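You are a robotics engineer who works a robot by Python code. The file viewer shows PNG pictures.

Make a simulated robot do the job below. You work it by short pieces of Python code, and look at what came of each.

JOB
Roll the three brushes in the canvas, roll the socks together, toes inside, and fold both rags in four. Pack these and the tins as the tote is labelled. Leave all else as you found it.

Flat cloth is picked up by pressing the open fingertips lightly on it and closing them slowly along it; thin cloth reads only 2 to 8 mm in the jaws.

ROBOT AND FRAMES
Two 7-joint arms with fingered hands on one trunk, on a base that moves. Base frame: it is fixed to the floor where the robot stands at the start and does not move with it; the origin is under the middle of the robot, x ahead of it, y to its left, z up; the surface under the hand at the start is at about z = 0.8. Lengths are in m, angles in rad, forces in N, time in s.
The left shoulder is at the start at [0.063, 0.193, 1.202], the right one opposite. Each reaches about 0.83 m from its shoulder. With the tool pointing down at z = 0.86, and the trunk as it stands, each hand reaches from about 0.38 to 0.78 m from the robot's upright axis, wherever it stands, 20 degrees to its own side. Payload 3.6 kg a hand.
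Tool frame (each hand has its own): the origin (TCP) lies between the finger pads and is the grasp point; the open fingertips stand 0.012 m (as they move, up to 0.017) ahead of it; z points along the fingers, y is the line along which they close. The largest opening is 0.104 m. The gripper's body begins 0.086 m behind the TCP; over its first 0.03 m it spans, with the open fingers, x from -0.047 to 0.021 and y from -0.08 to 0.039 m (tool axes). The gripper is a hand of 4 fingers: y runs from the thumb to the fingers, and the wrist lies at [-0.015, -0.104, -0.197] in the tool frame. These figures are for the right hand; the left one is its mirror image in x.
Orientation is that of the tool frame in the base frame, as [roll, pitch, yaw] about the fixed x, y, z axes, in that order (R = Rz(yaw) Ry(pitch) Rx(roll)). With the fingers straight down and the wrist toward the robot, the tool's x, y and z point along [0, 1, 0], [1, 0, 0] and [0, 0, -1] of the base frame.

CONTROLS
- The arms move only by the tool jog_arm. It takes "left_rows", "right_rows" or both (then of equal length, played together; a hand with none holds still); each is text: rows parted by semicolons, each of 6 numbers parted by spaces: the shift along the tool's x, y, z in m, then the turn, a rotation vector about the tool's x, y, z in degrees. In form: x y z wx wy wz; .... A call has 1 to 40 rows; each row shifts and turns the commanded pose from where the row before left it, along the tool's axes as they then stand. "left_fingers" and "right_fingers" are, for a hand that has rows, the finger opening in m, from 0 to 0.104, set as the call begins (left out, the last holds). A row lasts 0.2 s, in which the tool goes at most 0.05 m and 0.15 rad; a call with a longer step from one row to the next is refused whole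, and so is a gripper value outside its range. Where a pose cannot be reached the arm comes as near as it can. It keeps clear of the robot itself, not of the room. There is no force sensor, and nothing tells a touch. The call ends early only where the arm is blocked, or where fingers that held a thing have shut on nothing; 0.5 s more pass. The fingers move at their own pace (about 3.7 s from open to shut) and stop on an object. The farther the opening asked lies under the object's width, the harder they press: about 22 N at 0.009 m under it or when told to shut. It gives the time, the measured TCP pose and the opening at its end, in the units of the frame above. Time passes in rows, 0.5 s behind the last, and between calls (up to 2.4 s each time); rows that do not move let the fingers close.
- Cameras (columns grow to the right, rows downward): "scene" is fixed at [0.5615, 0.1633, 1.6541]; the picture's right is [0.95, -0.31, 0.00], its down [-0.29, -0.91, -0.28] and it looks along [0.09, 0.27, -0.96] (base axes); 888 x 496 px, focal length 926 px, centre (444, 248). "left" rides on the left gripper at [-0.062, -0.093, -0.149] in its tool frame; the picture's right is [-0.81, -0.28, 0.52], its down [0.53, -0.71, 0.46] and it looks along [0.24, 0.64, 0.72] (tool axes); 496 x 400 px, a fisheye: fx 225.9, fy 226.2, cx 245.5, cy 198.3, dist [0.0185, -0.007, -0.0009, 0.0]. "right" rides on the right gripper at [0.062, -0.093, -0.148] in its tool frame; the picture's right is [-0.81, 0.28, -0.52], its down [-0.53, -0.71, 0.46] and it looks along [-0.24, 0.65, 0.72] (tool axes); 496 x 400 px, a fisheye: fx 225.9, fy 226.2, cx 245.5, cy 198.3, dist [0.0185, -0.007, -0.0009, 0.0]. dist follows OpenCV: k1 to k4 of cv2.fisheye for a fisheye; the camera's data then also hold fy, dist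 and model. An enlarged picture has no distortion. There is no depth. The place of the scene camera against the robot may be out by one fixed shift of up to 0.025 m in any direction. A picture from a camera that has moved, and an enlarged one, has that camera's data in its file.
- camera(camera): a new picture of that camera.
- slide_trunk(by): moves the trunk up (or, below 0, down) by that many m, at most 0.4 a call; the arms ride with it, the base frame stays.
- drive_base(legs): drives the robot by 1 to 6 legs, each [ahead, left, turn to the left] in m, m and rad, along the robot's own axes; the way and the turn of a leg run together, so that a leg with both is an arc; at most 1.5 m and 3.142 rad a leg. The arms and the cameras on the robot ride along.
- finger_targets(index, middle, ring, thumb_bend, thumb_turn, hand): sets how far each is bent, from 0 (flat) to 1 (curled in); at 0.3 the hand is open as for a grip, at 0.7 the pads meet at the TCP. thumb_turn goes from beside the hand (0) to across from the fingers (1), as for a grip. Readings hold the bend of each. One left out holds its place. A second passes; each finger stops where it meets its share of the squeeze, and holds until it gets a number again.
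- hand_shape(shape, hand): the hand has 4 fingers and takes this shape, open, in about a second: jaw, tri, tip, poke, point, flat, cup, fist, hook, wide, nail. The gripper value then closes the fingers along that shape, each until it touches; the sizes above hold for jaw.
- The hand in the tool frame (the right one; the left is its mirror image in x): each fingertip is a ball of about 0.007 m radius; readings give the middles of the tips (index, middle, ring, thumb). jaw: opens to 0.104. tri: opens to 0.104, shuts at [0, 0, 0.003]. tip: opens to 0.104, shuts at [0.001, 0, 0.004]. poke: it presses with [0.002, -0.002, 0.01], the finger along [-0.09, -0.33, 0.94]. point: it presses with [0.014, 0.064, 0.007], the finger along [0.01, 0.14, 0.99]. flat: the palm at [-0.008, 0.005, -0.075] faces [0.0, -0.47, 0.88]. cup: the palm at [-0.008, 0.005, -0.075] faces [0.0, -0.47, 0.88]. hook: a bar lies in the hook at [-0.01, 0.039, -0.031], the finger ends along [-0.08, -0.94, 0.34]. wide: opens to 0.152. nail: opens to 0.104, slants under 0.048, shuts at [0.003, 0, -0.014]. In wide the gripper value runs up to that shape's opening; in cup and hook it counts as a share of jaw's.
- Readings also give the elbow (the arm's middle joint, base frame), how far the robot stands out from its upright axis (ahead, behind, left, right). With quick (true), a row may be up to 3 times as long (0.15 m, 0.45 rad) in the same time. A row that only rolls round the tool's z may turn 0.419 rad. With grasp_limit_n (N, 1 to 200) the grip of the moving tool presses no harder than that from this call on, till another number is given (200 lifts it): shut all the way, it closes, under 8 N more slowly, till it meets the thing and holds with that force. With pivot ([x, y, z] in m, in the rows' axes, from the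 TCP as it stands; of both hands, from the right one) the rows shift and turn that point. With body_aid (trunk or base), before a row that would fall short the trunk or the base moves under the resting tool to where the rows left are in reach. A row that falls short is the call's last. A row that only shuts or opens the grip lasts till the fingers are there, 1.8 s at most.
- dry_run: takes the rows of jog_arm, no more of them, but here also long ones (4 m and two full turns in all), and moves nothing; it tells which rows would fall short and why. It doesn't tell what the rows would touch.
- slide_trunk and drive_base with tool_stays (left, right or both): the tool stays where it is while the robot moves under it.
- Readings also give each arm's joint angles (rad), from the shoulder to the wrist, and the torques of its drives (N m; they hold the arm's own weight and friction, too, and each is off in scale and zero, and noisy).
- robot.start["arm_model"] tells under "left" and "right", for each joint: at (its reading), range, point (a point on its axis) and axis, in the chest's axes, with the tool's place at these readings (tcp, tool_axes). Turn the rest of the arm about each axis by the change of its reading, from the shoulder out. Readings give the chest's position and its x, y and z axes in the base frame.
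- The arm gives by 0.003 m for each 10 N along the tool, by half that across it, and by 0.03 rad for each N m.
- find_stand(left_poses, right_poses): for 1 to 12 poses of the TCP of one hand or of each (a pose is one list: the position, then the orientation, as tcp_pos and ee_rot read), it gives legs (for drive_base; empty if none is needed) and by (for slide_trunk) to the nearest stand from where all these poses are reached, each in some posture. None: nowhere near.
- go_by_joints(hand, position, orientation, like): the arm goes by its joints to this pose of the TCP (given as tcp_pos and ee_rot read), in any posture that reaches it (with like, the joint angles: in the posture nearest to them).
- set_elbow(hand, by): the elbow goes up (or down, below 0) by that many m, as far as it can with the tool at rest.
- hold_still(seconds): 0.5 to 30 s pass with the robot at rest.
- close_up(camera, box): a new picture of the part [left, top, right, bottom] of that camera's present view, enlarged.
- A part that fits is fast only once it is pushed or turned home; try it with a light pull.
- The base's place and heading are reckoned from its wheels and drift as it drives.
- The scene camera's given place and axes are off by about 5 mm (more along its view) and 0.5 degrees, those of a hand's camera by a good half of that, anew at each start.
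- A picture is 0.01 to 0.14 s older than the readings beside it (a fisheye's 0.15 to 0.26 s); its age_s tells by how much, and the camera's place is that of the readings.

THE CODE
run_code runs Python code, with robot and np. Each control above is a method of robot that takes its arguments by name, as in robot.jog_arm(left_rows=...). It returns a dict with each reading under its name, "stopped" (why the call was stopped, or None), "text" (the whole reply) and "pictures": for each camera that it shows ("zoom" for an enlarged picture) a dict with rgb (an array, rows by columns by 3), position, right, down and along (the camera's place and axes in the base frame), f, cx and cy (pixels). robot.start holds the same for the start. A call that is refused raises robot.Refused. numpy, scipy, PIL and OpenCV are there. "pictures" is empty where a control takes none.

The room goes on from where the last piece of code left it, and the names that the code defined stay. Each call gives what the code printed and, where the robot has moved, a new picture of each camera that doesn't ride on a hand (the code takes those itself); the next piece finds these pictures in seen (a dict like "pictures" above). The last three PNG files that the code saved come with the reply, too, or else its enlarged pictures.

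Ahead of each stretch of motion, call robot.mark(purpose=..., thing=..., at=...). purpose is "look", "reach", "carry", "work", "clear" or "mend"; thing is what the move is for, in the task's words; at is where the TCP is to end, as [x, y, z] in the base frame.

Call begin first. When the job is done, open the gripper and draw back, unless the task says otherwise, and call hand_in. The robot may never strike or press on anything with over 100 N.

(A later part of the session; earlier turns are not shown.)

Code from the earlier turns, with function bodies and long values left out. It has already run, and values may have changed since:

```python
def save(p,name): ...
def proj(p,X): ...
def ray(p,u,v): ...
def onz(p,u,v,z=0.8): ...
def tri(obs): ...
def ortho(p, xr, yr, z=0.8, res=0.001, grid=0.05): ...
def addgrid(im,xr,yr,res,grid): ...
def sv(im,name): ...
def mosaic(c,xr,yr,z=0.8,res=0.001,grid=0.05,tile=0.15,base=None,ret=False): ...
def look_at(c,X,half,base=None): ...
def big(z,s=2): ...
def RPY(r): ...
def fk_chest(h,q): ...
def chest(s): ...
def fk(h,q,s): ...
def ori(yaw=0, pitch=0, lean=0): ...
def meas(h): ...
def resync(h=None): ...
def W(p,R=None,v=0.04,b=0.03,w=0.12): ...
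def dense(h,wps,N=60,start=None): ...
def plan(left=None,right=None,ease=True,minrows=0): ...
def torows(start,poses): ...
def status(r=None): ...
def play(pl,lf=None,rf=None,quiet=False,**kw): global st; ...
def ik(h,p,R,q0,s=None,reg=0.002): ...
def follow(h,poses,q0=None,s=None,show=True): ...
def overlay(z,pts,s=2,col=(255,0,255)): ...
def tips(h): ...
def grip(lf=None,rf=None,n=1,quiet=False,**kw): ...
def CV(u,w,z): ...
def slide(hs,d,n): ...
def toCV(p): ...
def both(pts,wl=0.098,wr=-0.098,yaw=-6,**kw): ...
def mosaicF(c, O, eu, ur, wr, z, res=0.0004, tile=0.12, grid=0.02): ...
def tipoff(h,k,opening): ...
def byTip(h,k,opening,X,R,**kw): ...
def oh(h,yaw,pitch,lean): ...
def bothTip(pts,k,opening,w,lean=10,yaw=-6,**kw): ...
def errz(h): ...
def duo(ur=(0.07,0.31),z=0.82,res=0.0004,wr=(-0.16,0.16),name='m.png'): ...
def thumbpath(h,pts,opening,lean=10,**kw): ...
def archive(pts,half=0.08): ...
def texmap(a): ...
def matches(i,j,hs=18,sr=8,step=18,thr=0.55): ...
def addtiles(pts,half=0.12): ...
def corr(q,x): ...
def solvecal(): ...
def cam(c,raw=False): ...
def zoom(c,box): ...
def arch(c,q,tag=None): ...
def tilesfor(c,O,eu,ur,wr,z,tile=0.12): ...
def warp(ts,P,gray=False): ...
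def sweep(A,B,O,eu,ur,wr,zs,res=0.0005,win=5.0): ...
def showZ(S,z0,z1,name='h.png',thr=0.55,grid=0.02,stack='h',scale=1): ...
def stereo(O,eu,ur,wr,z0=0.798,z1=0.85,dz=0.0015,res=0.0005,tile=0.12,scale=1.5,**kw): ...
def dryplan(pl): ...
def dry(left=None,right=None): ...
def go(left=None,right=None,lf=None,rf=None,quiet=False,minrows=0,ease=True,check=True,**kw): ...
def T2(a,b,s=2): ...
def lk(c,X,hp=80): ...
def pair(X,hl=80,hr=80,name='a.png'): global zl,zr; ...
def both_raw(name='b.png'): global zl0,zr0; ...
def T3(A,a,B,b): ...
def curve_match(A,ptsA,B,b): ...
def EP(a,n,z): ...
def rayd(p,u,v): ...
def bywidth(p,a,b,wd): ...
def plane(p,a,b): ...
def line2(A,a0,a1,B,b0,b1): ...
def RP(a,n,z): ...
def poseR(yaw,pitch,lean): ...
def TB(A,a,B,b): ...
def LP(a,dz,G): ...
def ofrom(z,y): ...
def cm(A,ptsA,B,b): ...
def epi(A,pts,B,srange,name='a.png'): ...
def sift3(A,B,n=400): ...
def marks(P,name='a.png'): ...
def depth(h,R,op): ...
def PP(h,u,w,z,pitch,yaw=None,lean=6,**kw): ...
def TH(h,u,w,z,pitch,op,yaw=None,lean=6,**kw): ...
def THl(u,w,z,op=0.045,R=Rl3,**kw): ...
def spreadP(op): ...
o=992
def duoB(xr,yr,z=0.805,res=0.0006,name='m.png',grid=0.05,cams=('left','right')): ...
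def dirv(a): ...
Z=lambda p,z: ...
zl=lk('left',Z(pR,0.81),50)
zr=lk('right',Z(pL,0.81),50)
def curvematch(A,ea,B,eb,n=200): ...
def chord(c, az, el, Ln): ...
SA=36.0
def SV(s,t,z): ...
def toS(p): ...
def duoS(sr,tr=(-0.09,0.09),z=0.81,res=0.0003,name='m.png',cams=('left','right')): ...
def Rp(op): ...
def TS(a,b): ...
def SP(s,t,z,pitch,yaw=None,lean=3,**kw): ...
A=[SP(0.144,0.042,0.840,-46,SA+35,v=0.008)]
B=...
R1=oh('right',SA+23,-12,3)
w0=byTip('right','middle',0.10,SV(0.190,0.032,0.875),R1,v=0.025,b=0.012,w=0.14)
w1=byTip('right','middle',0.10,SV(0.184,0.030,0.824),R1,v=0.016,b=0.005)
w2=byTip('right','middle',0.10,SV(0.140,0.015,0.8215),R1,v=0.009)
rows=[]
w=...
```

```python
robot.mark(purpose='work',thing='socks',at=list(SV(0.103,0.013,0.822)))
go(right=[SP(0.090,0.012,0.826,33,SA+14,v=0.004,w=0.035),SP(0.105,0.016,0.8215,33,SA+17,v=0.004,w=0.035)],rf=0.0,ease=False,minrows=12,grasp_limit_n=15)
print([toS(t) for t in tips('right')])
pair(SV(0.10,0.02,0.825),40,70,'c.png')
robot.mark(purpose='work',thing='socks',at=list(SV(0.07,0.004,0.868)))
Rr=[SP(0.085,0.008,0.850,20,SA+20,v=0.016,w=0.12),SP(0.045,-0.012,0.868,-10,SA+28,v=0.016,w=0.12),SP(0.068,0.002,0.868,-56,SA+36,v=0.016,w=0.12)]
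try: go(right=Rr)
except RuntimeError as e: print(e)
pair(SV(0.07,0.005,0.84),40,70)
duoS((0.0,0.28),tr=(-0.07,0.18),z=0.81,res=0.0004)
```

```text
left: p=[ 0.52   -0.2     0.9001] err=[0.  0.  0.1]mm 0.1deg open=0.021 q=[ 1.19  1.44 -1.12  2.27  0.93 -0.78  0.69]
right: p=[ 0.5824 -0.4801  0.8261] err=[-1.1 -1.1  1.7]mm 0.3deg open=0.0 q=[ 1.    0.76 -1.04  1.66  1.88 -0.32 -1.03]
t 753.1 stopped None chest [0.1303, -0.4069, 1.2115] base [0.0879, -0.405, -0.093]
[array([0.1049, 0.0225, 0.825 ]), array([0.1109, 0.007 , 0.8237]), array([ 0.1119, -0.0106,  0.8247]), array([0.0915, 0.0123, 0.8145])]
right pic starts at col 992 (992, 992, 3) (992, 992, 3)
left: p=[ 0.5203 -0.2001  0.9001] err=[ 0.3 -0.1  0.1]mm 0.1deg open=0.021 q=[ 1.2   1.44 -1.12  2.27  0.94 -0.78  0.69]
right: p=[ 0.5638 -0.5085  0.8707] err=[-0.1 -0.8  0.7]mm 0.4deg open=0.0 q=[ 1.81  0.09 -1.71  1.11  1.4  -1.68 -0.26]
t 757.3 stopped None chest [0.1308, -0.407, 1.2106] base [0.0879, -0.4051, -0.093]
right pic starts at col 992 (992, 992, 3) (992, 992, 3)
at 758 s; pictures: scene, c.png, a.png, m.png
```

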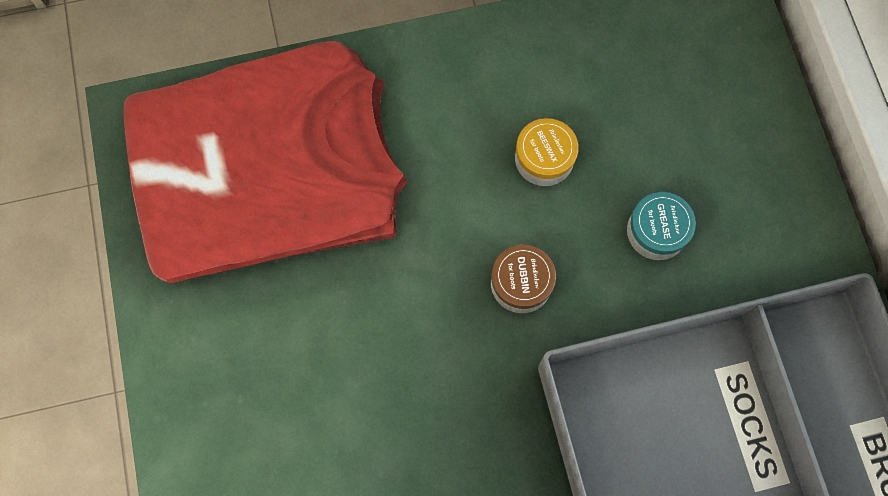

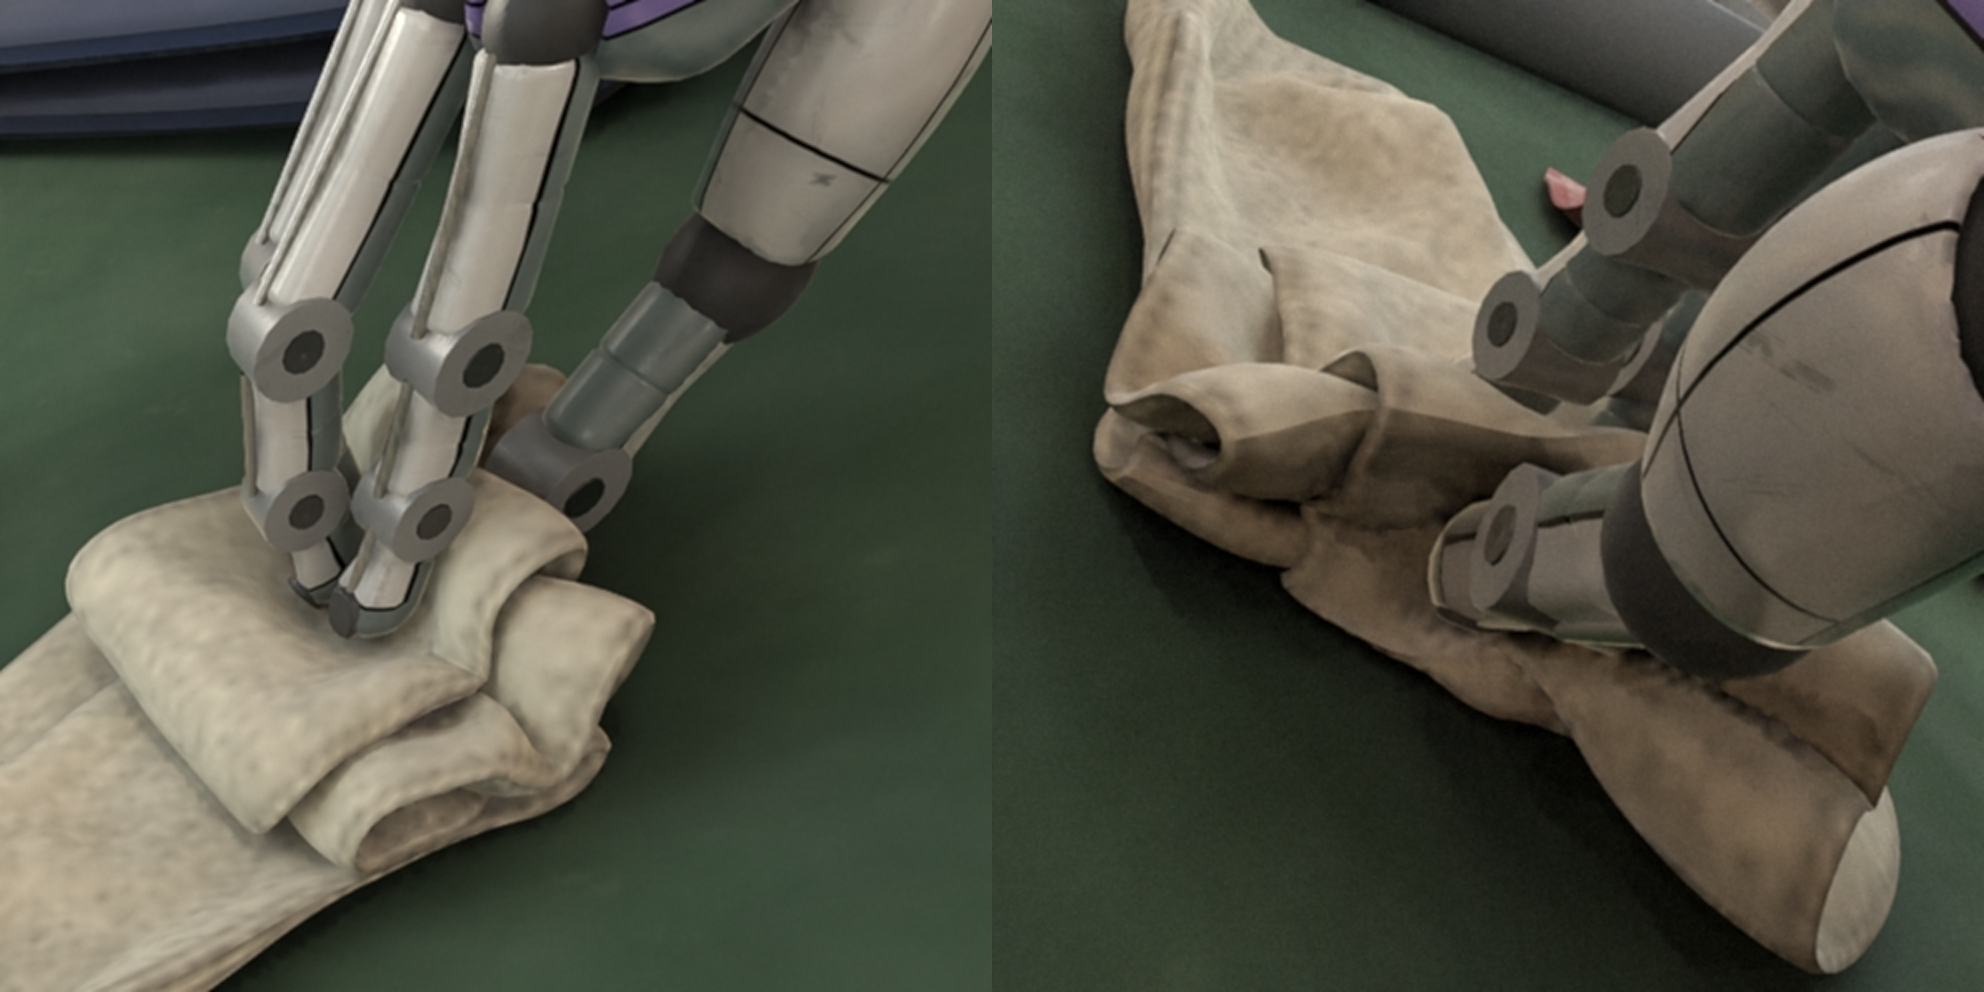

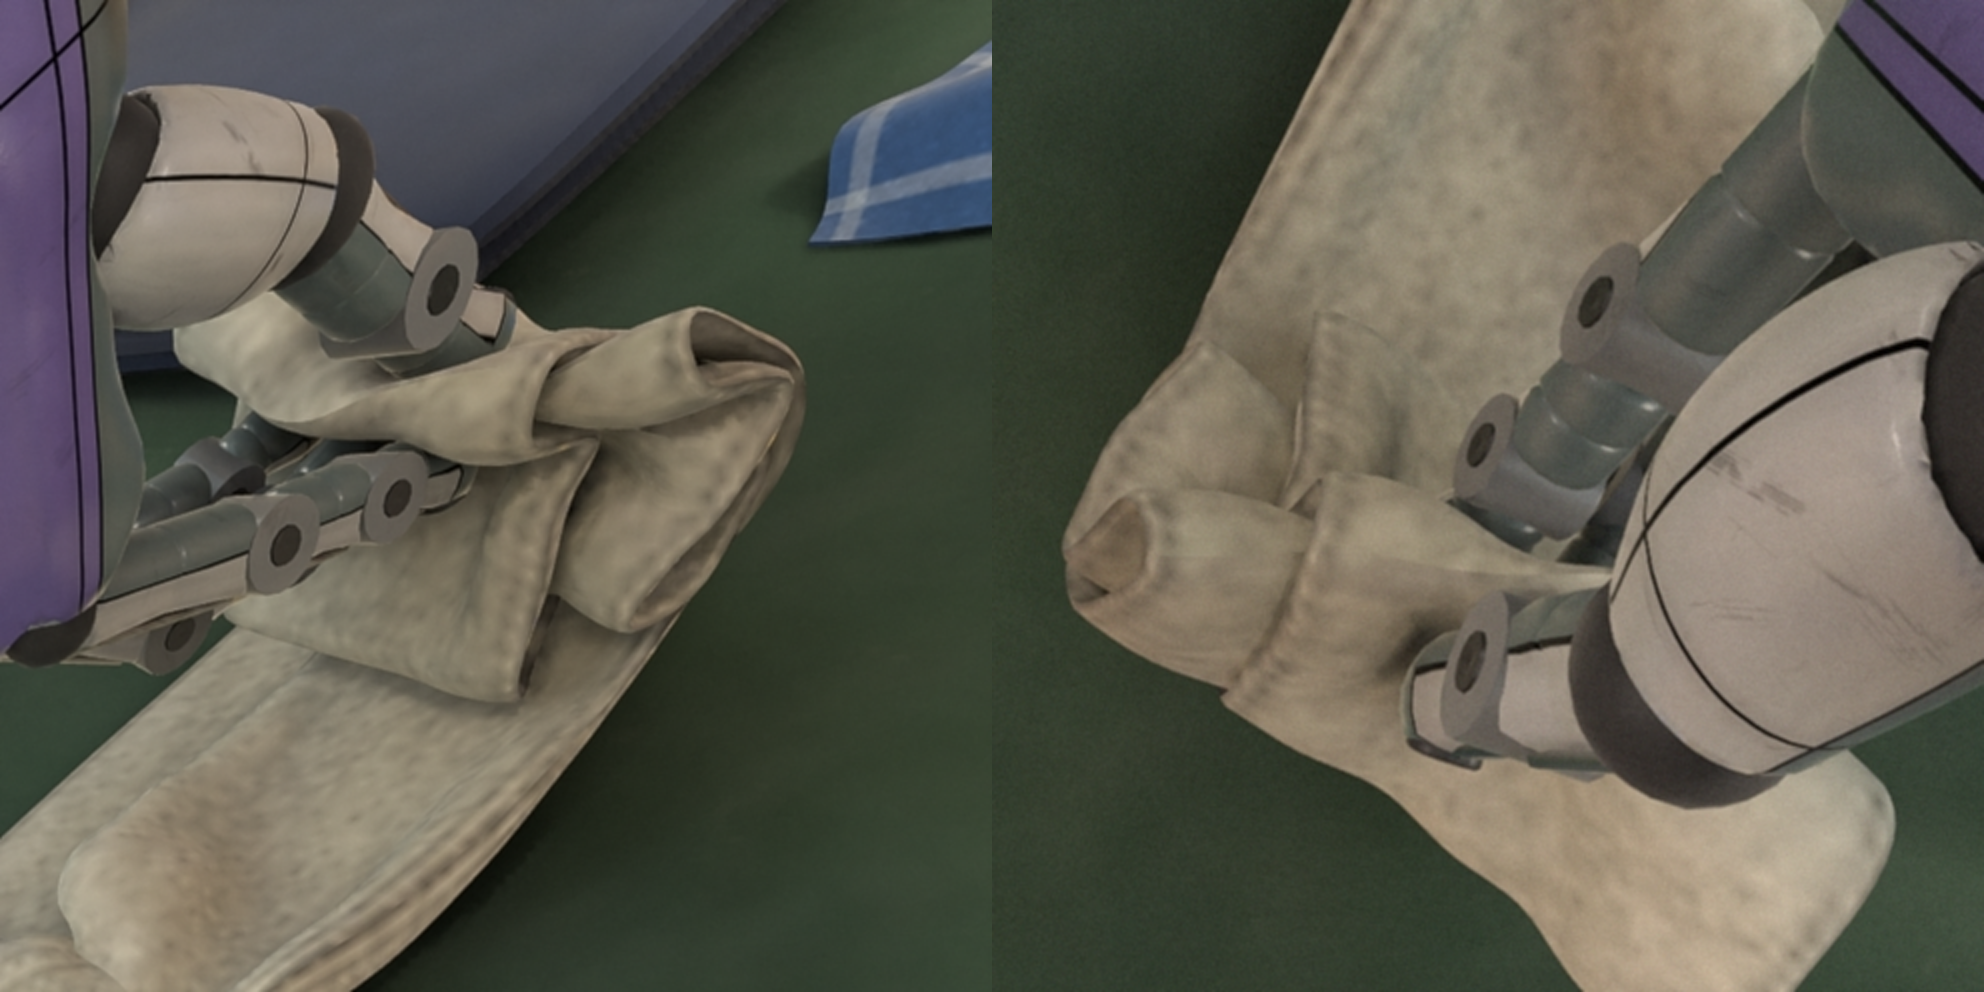

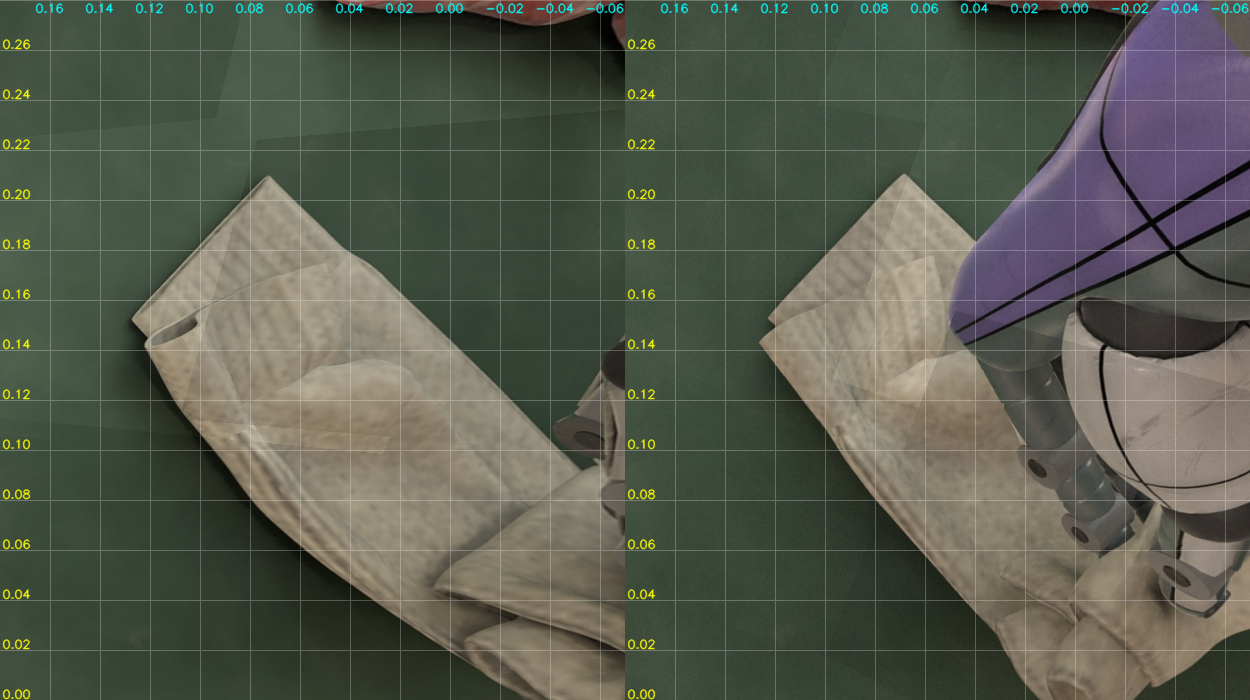

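```python
robot.mark(purpose='work',thing='socks',at=list(SV(0.112,0.033,0.843)))
Rr=[SP(0.072,0.004,0.853,-60,SA+37,v=0.01,b=0.006),SP(0.092,0.018,0.846,-60,SA+39,v=0.01),SP(0.114,0.036,0.843,-56,SA+41,v=0.01)]
try: go(right=Rr)
except RuntimeError as e: print(e)
pair(SV(0.10,0.025,0.83),40,70)
```

```text
left: p=[ 0.5202 -0.2     0.9   ] err=[0.2 0.  0. ]mm 0.1deg open=0.021 q=[ 1.19  1.44 -1.12  2.27  0.94 -0.78  0.69]
right: p=[ 0.5811 -0.4539  0.8448] err=[ 0.2 -0.8 -0.2]mm 0.2deg open=0.0 q=[ 1.73 -0.15 -1.68  0.78  1.31 -1.64 -0.42]
t 759.7 stopped None chest [0.1307, -0.4069, 1.2107] base [0.0879, -0.405, -0.093]
right pic starts at col 992 (992, 992, 3) (992, 992, 3)
at 760 s; pictures: scene, a.png
```

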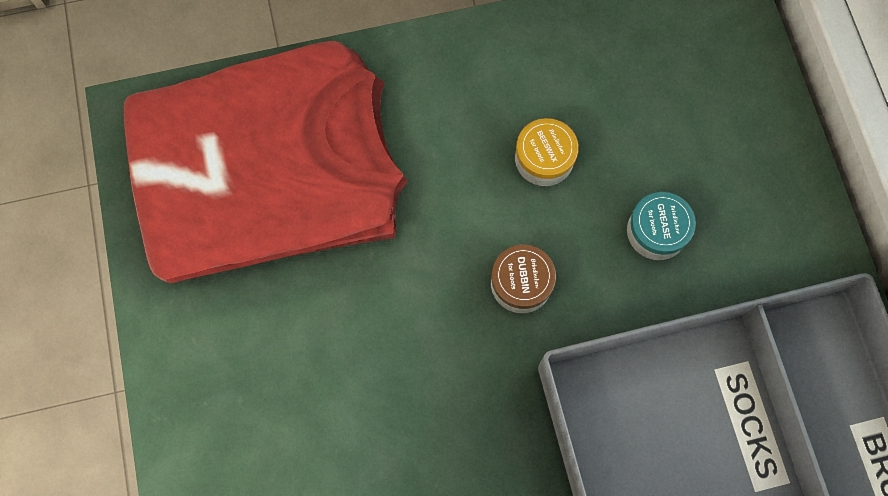

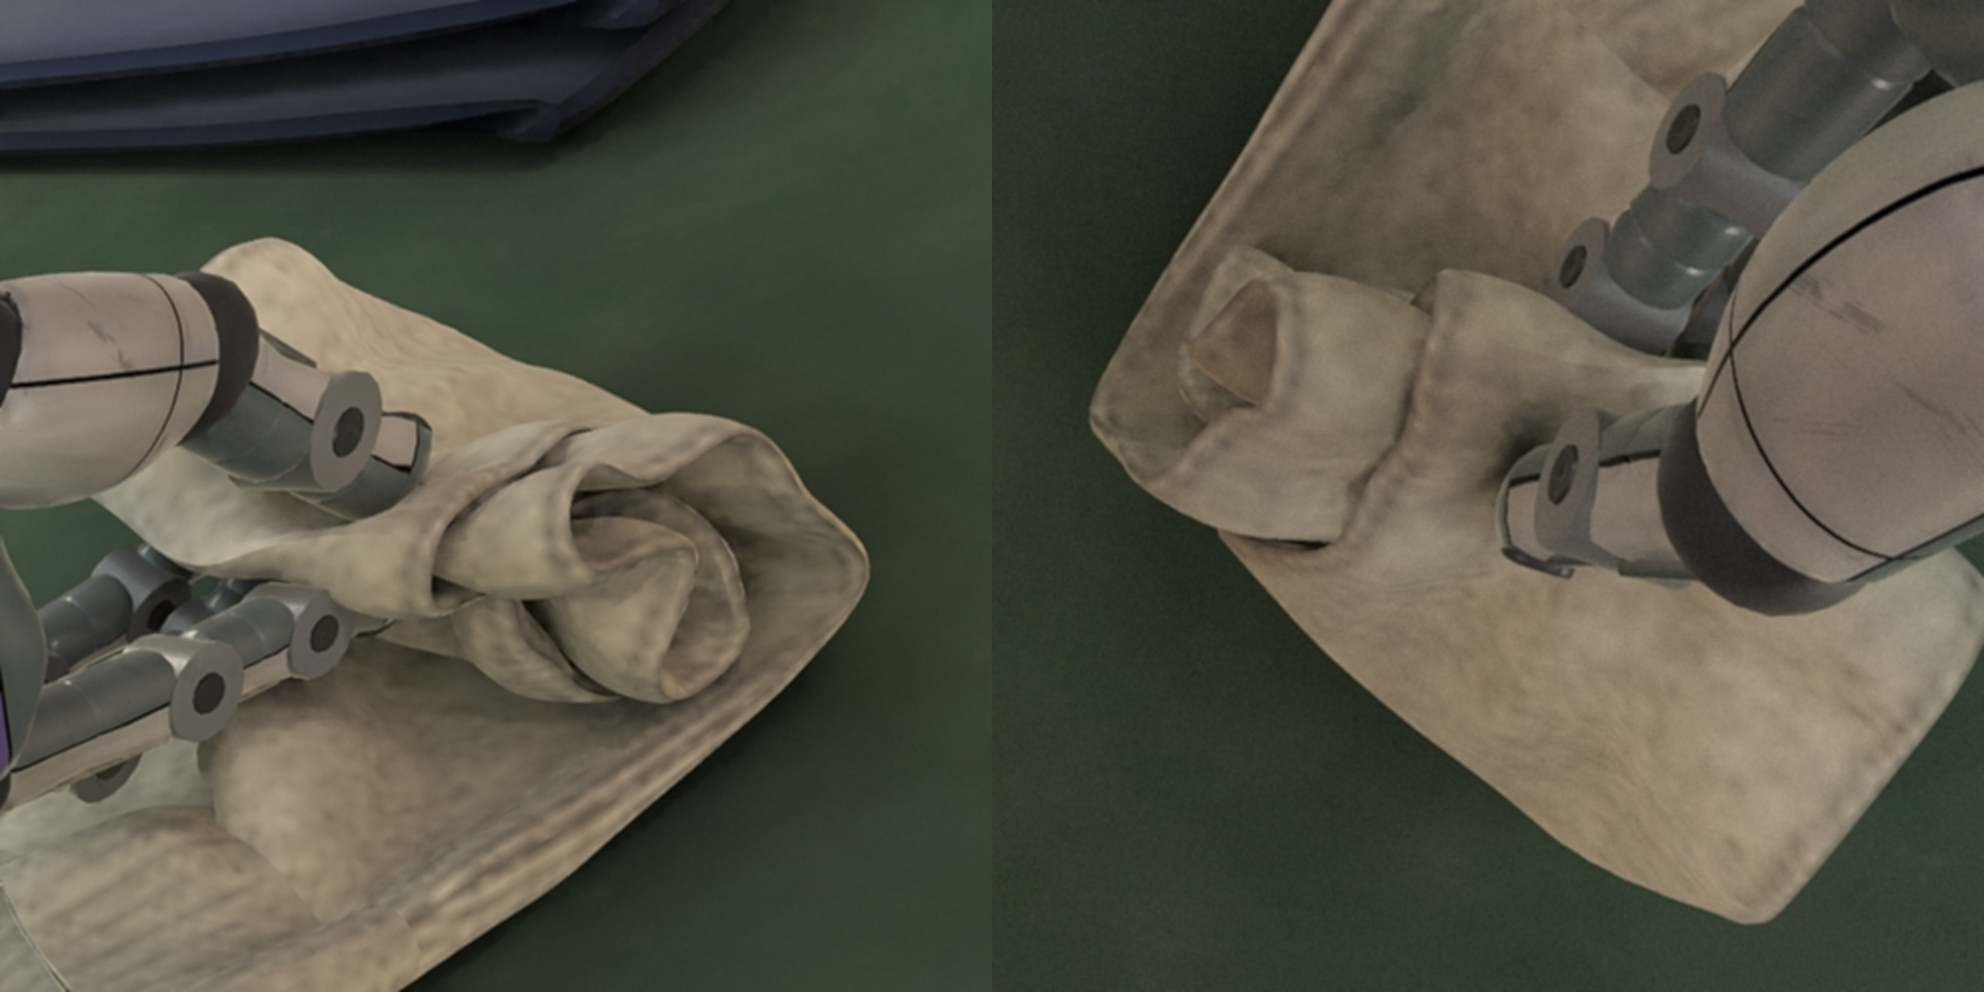

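```python
robot.mark(purpose='clear',thing='socks',at=list(SV(0.10,0.022,0.91)))
A=[SP(0.120,0.041,0.842,-48,SA+41,v=0.008)]
B=[SP(0.140,0.059,0.848,-38,SA+41,v=0.010,b=0.008),SP(0.143,0.062,0.892,-12,SA+41,v=0.018,w=0.14),SP(0.10,0.022,0.912,28,SA+41,v=0.02,w=0.14)]
print(dry(None,A+B))
try:
    go(right=A,rf=0.02,minrows=3,quiet=True)
except RuntimeError as e: print(e)
go(right=B)
pair(SV(0.11,0.035,0.825),40,70)
duoS((0.0,0.25),tr=(-0.08,0.15),z=0.825,res=0.0004)
```

```text
True
left: p=[ 0.5203 -0.1999  0.9   ] err=[0.3 0.1 0. ]mm 0.1deg open=0.021 q=[ 1.19  1.44 -1.12  2.27  0.93 -0.78  0.69]
right: p=[ 0.5771 -0.4779  0.9151] err=[ 0.3 -0.8  0. ]mm 0.2deg open=0.0206 q=[ 1.24  0.7  -0.95  1.58  1.97 -0.92 -1.08]
t 763.9 stopped None chest [0.1305, -0.4069, 1.2115] base [0.0879, -0.405, -0.093]
right pic starts at col 992 (992, 992, 3) (992, 992, 3)
at 764 s; pictures: scene, a.png, m.png
```

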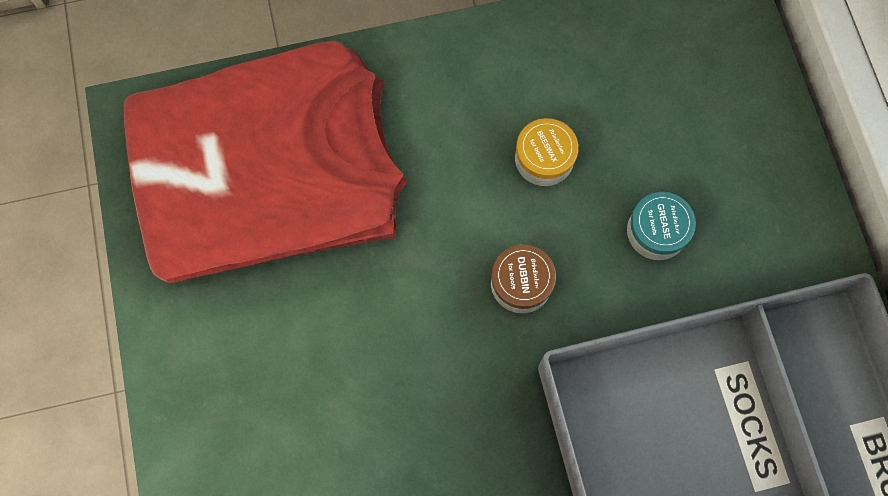

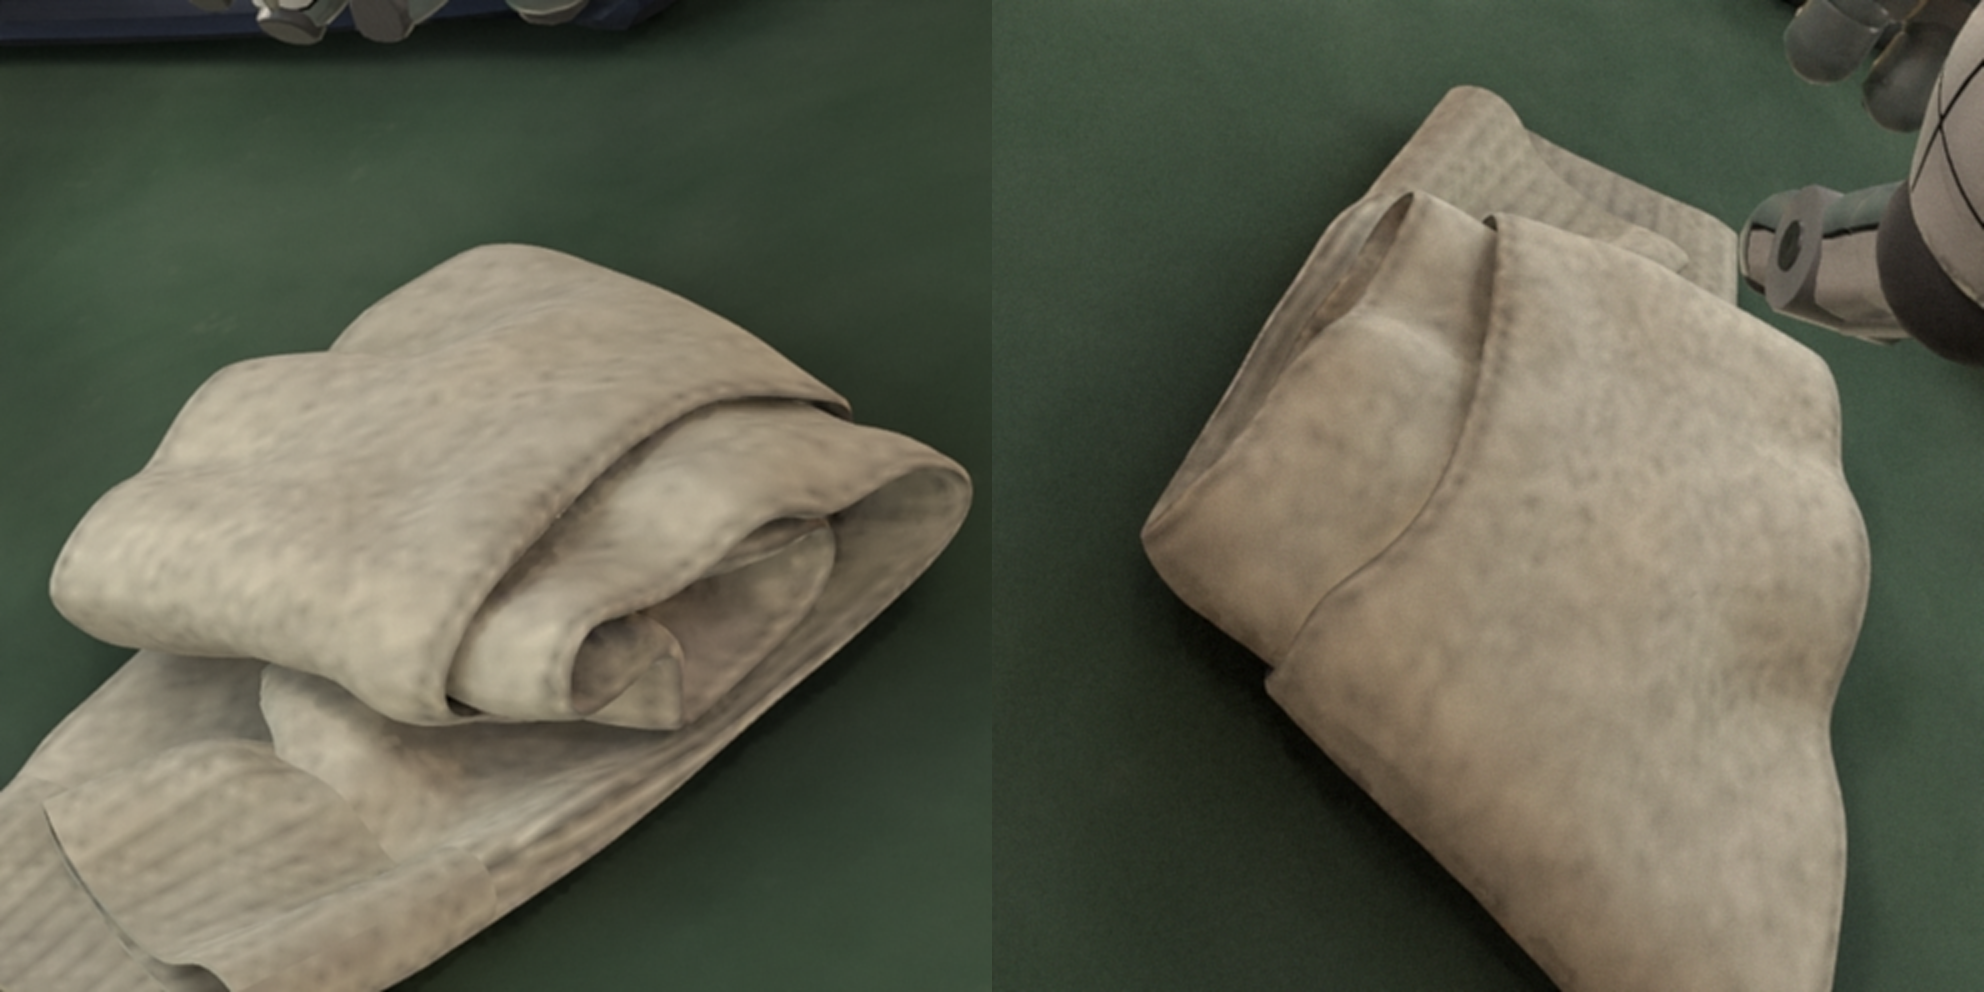

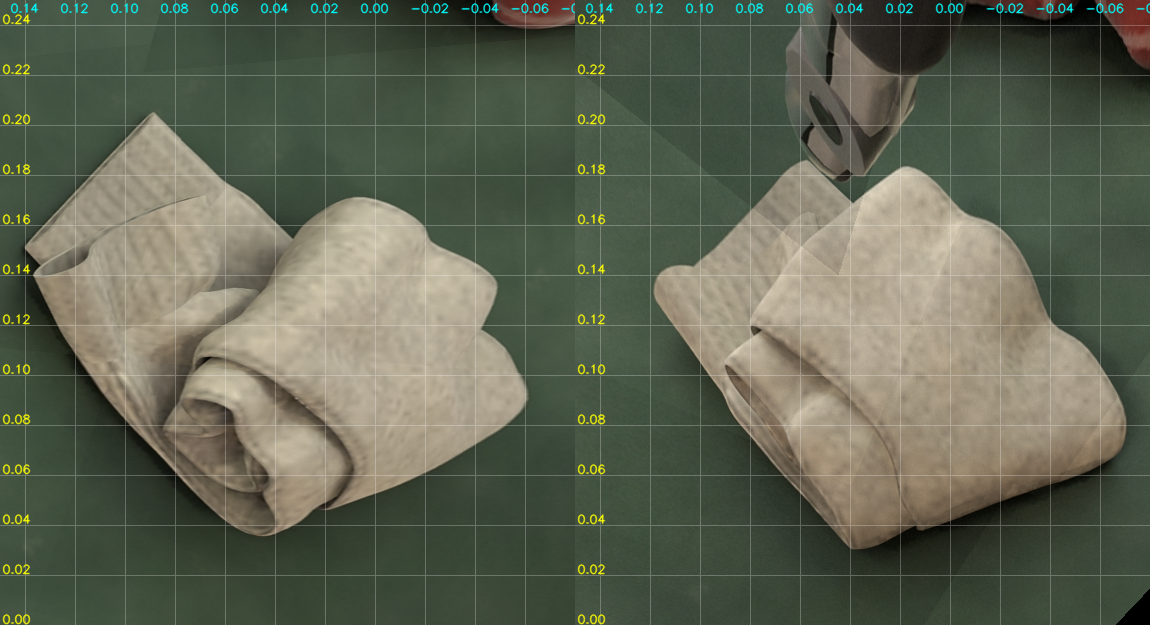

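```python
print('front L inner',TS((572,660),(1412,192)))
print('front L outer',TS((445,690),(1490,215)))
print('rear L inner',TS((970,490),(1142,538)))
print('rear L outer',TS((850,408),(1268,683)))
eL=np.array([(455,640),(500,560),(570,490),(660,425),(740,397),(820,398)],float)
eR=np.array([(1497,225),(1495,300),(1475,400),(1440,490),(1380,555),(1320,605),(1275,670)],float)-[o,0]
def cmS(ea,eb):
    t=np.linspace(0,len(eb)-1,200); pb=np.c_[np.interp(t,np.arange(len(eb)),eb[:,0]),np.interp(t,np.arange(len(eb)),eb[:,1])]
    for a in ea:
        res=[tri([(zl,a[0]/2,a[1]/2),(zr,b[0]/2,b[1]/2)]) for b in pb]
        k=int(np.argmin([np.max(r[1]) for r in res])); print(a,toS(res[k][0]),np.round(np.max(res[k][1]),4))
cmS(eL,eR)
```

```text
front L inner (array([0.0919, 0.0803, 0.8386]), 0.0003)
front L outer (array([0.109 , 0.0741, 0.8342]), 0.0012)
rear L inner (array([0.0337, 0.0413, 0.8194]), 0.0003)
rear L outer (array([0.0431, 0.0136, 0.8189]), 0.0012)
[455. 640.] [0.1058 0.0638 0.8341] 0.0
[500. 560.] [0.0992 0.0633 0.8463] 0.0003
[570. 490.] [0.088  0.0448 0.8419] 0.0
[660. 425.] [0.0735 0.0281 0.837 ] 0.0
[740. 397.] [0.0615 0.0211 0.8329] 0.0
[820. 398.] [0.0499 0.0186 0.8267] 0.0
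at 764 s; pictures: none, as the robot has not moved
```

```python
status()
import inspect
both_raw()
```

```text
left: p=[ 0.5203 -0.1999  0.9   ] err=[0.3 0.1 0. ]mm 0.1deg open=0.021 q=[ 1.19  1.44 -1.12  2.27  0.93 -0.78  0.69]
right: p=[ 0.5771 -0.4779  0.9151] err=[ 0.3 -0.8  0. ]mm 0.2deg open=0.0206 q=[ 1.24  0.7  -0.95  1.58  1.97 -0.92 -1.08]
t 763.9 stopped None chest [0.1305, -0.4069, 1.2115] base [0.0879, -0.405, -0.093]
at 764 s; pictures: b.png
```

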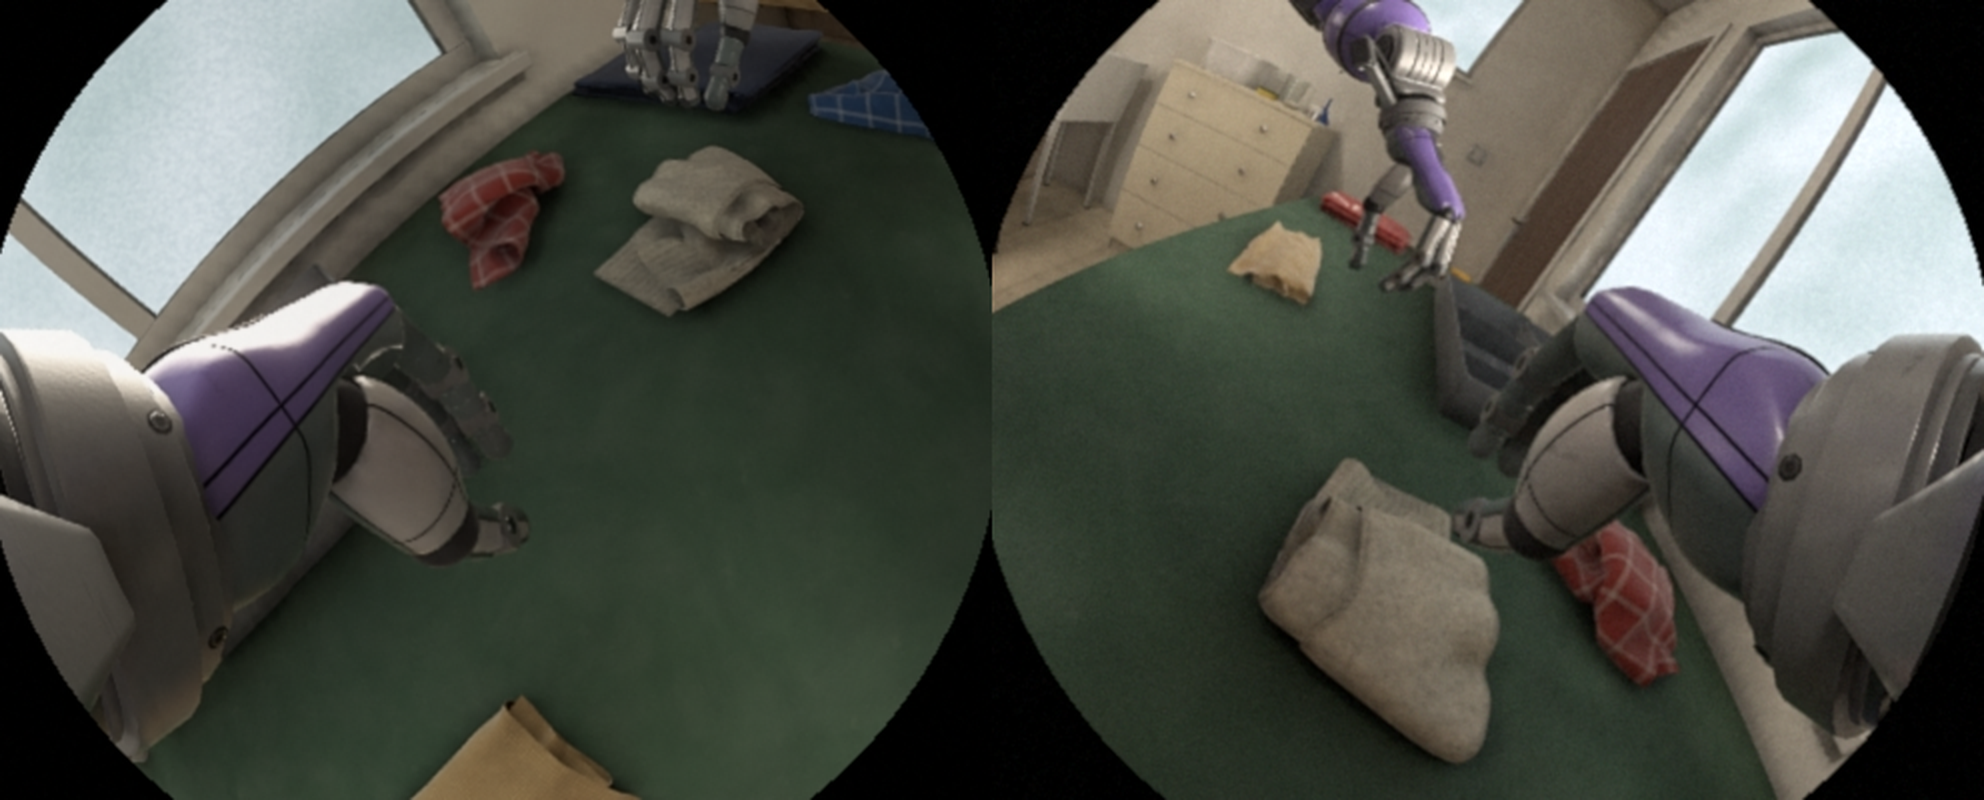

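```python
pair(SV(0.11,0.03,0.825),60,85)
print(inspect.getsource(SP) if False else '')
```

```text
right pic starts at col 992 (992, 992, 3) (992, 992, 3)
at 764 s; pictures: a.png
```

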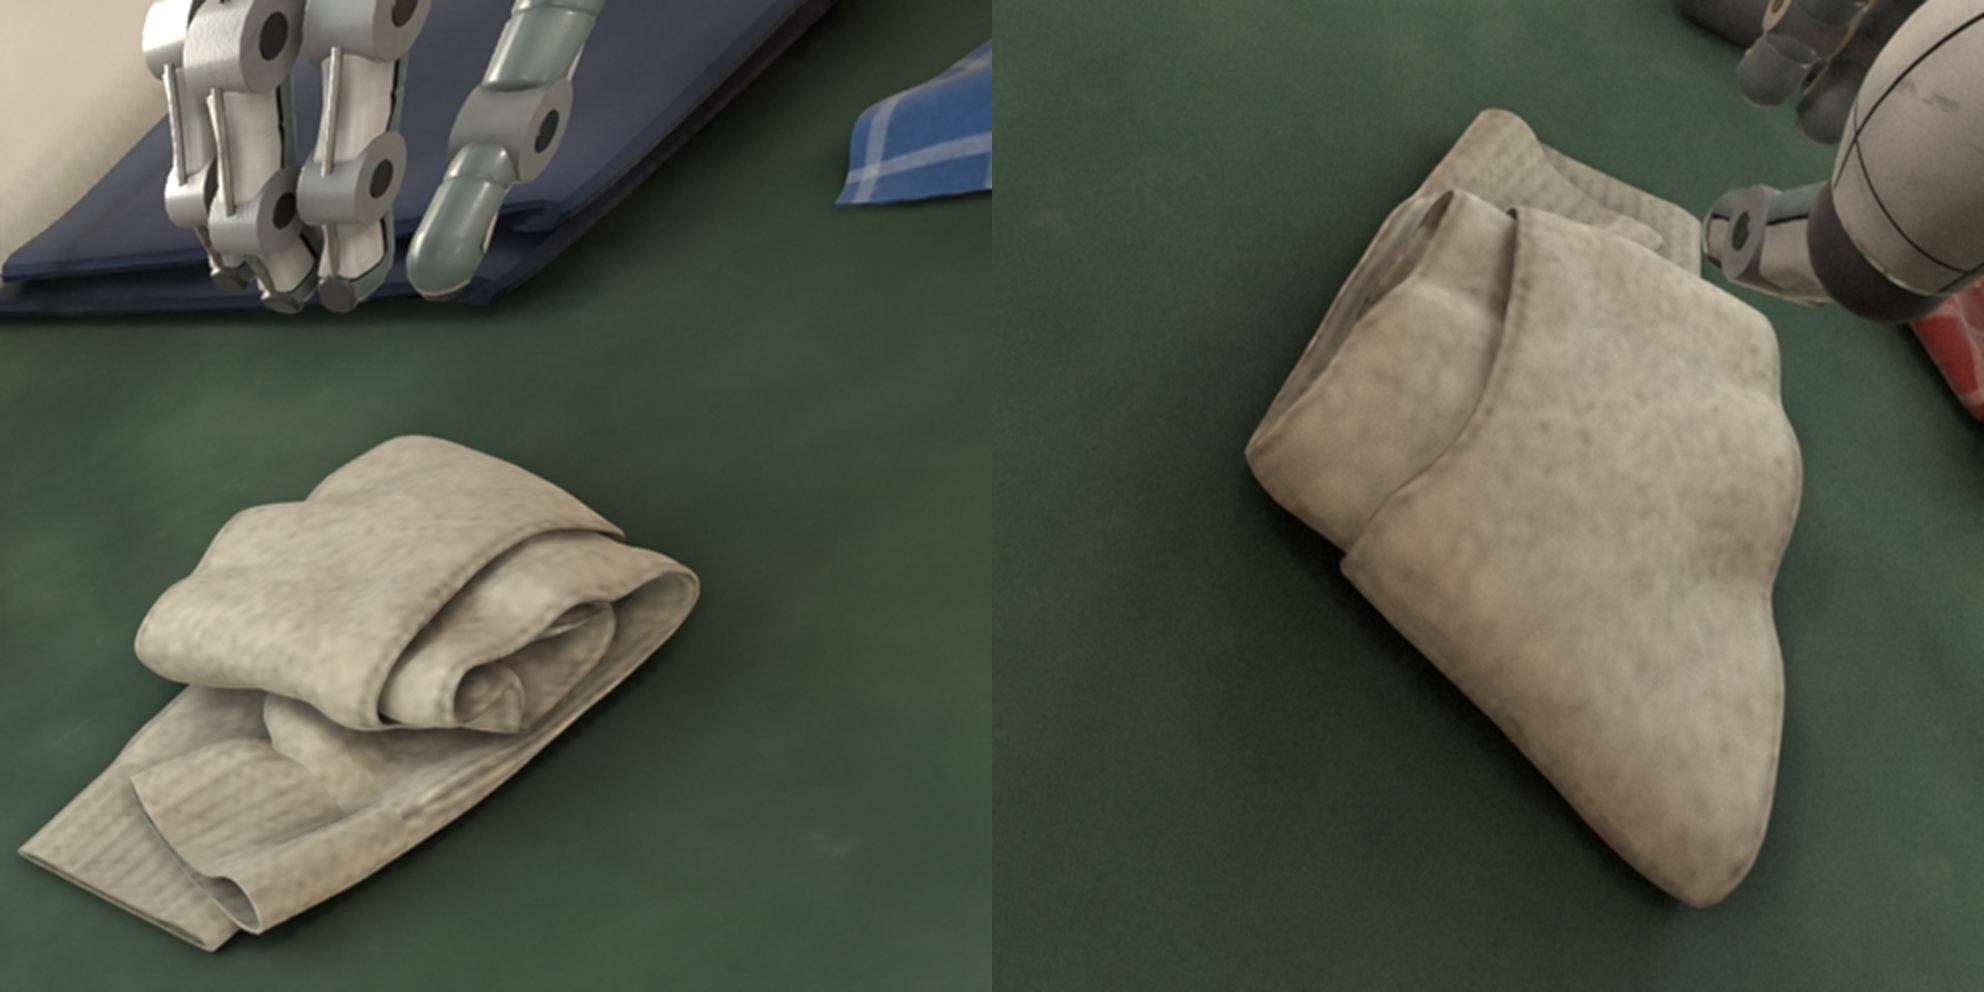

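```python
pair(SV(0.145,0.055,0.825),30,42)
```

```text
right pic starts at col 992 (992, 992, 3) (992, 992, 3)
at 764 s; pictures: a.png
```

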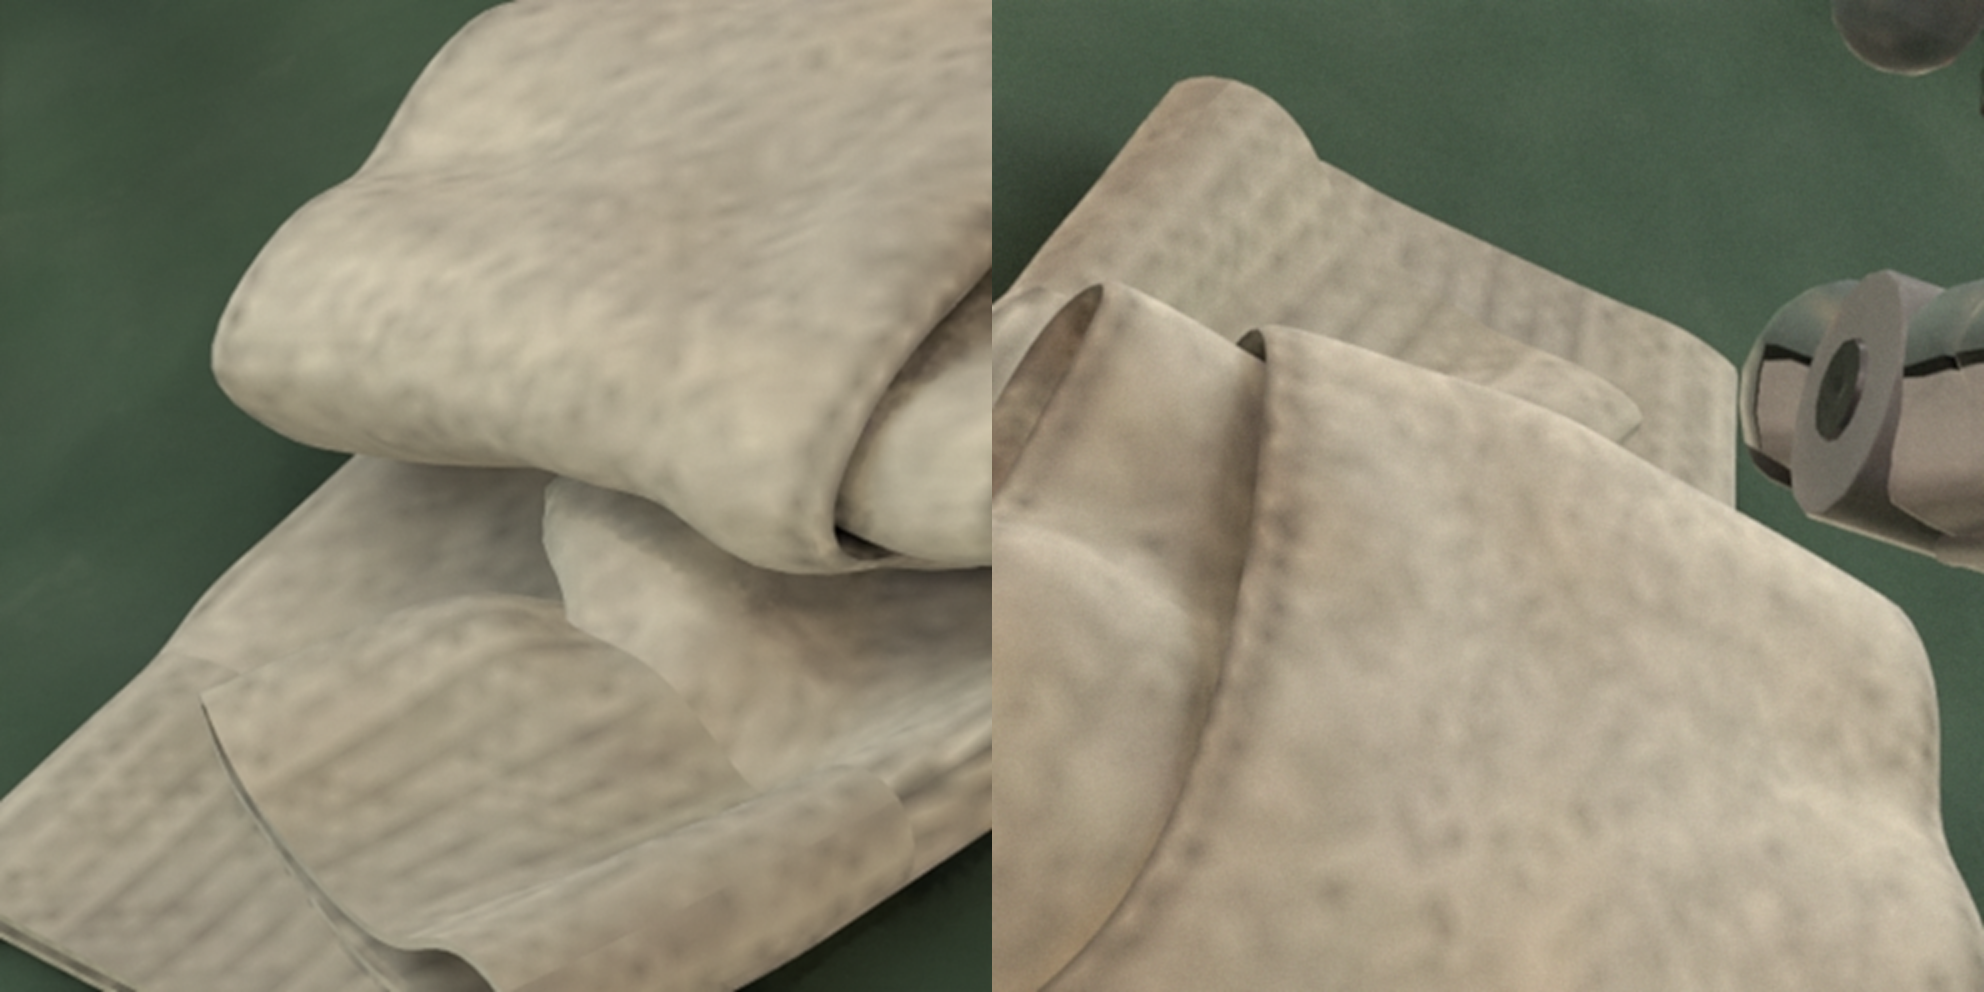

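```python
print(TS((203,700),(1640,415)))
print(TS((838,535),(1262,330)))
print(TS((215,360),(1905,612)))
for z in (0.815,0.82,0.825): print(z, toS(onz(zl,(548,500),z)) if True else '', toS(onz(zl,(570,615),z-0.008)))
```

```text
(array([0.1738, 0.0592, 0.8169]), 0.0007)
(array([0.1096, 0.0745, 0.8333]), 0.0023)
(array([0.1709, 0.016 , 0.8328]), 0.0019)
Traceback (most recent call last):
  File "code308", line 4, in <module>
    for z in (0.815,0.82,0.825): print(z, toS(onz(zl,(548,500),z)) if True else '', toS(onz(zl,(570,615),z-0.008)))
                                              ~~~^^^^^^^^^^^^^^^^
  File "code2", line 31, in onz
    d=ray(p,u,v); t=(z-p['position'][2])/d[2]; return p['position']+t*d
  File "code2", line 20, in ray
    x=(u-p['cx'])/p['f']; y=(v-p['cy'])/p.get('fy',p['f'])
       ~^~~~~~~~
TypeError: unsupported operand type(s) for -: 'tuple' and 'float'
at 764 s; pictures: none, as the robot has not moved
```

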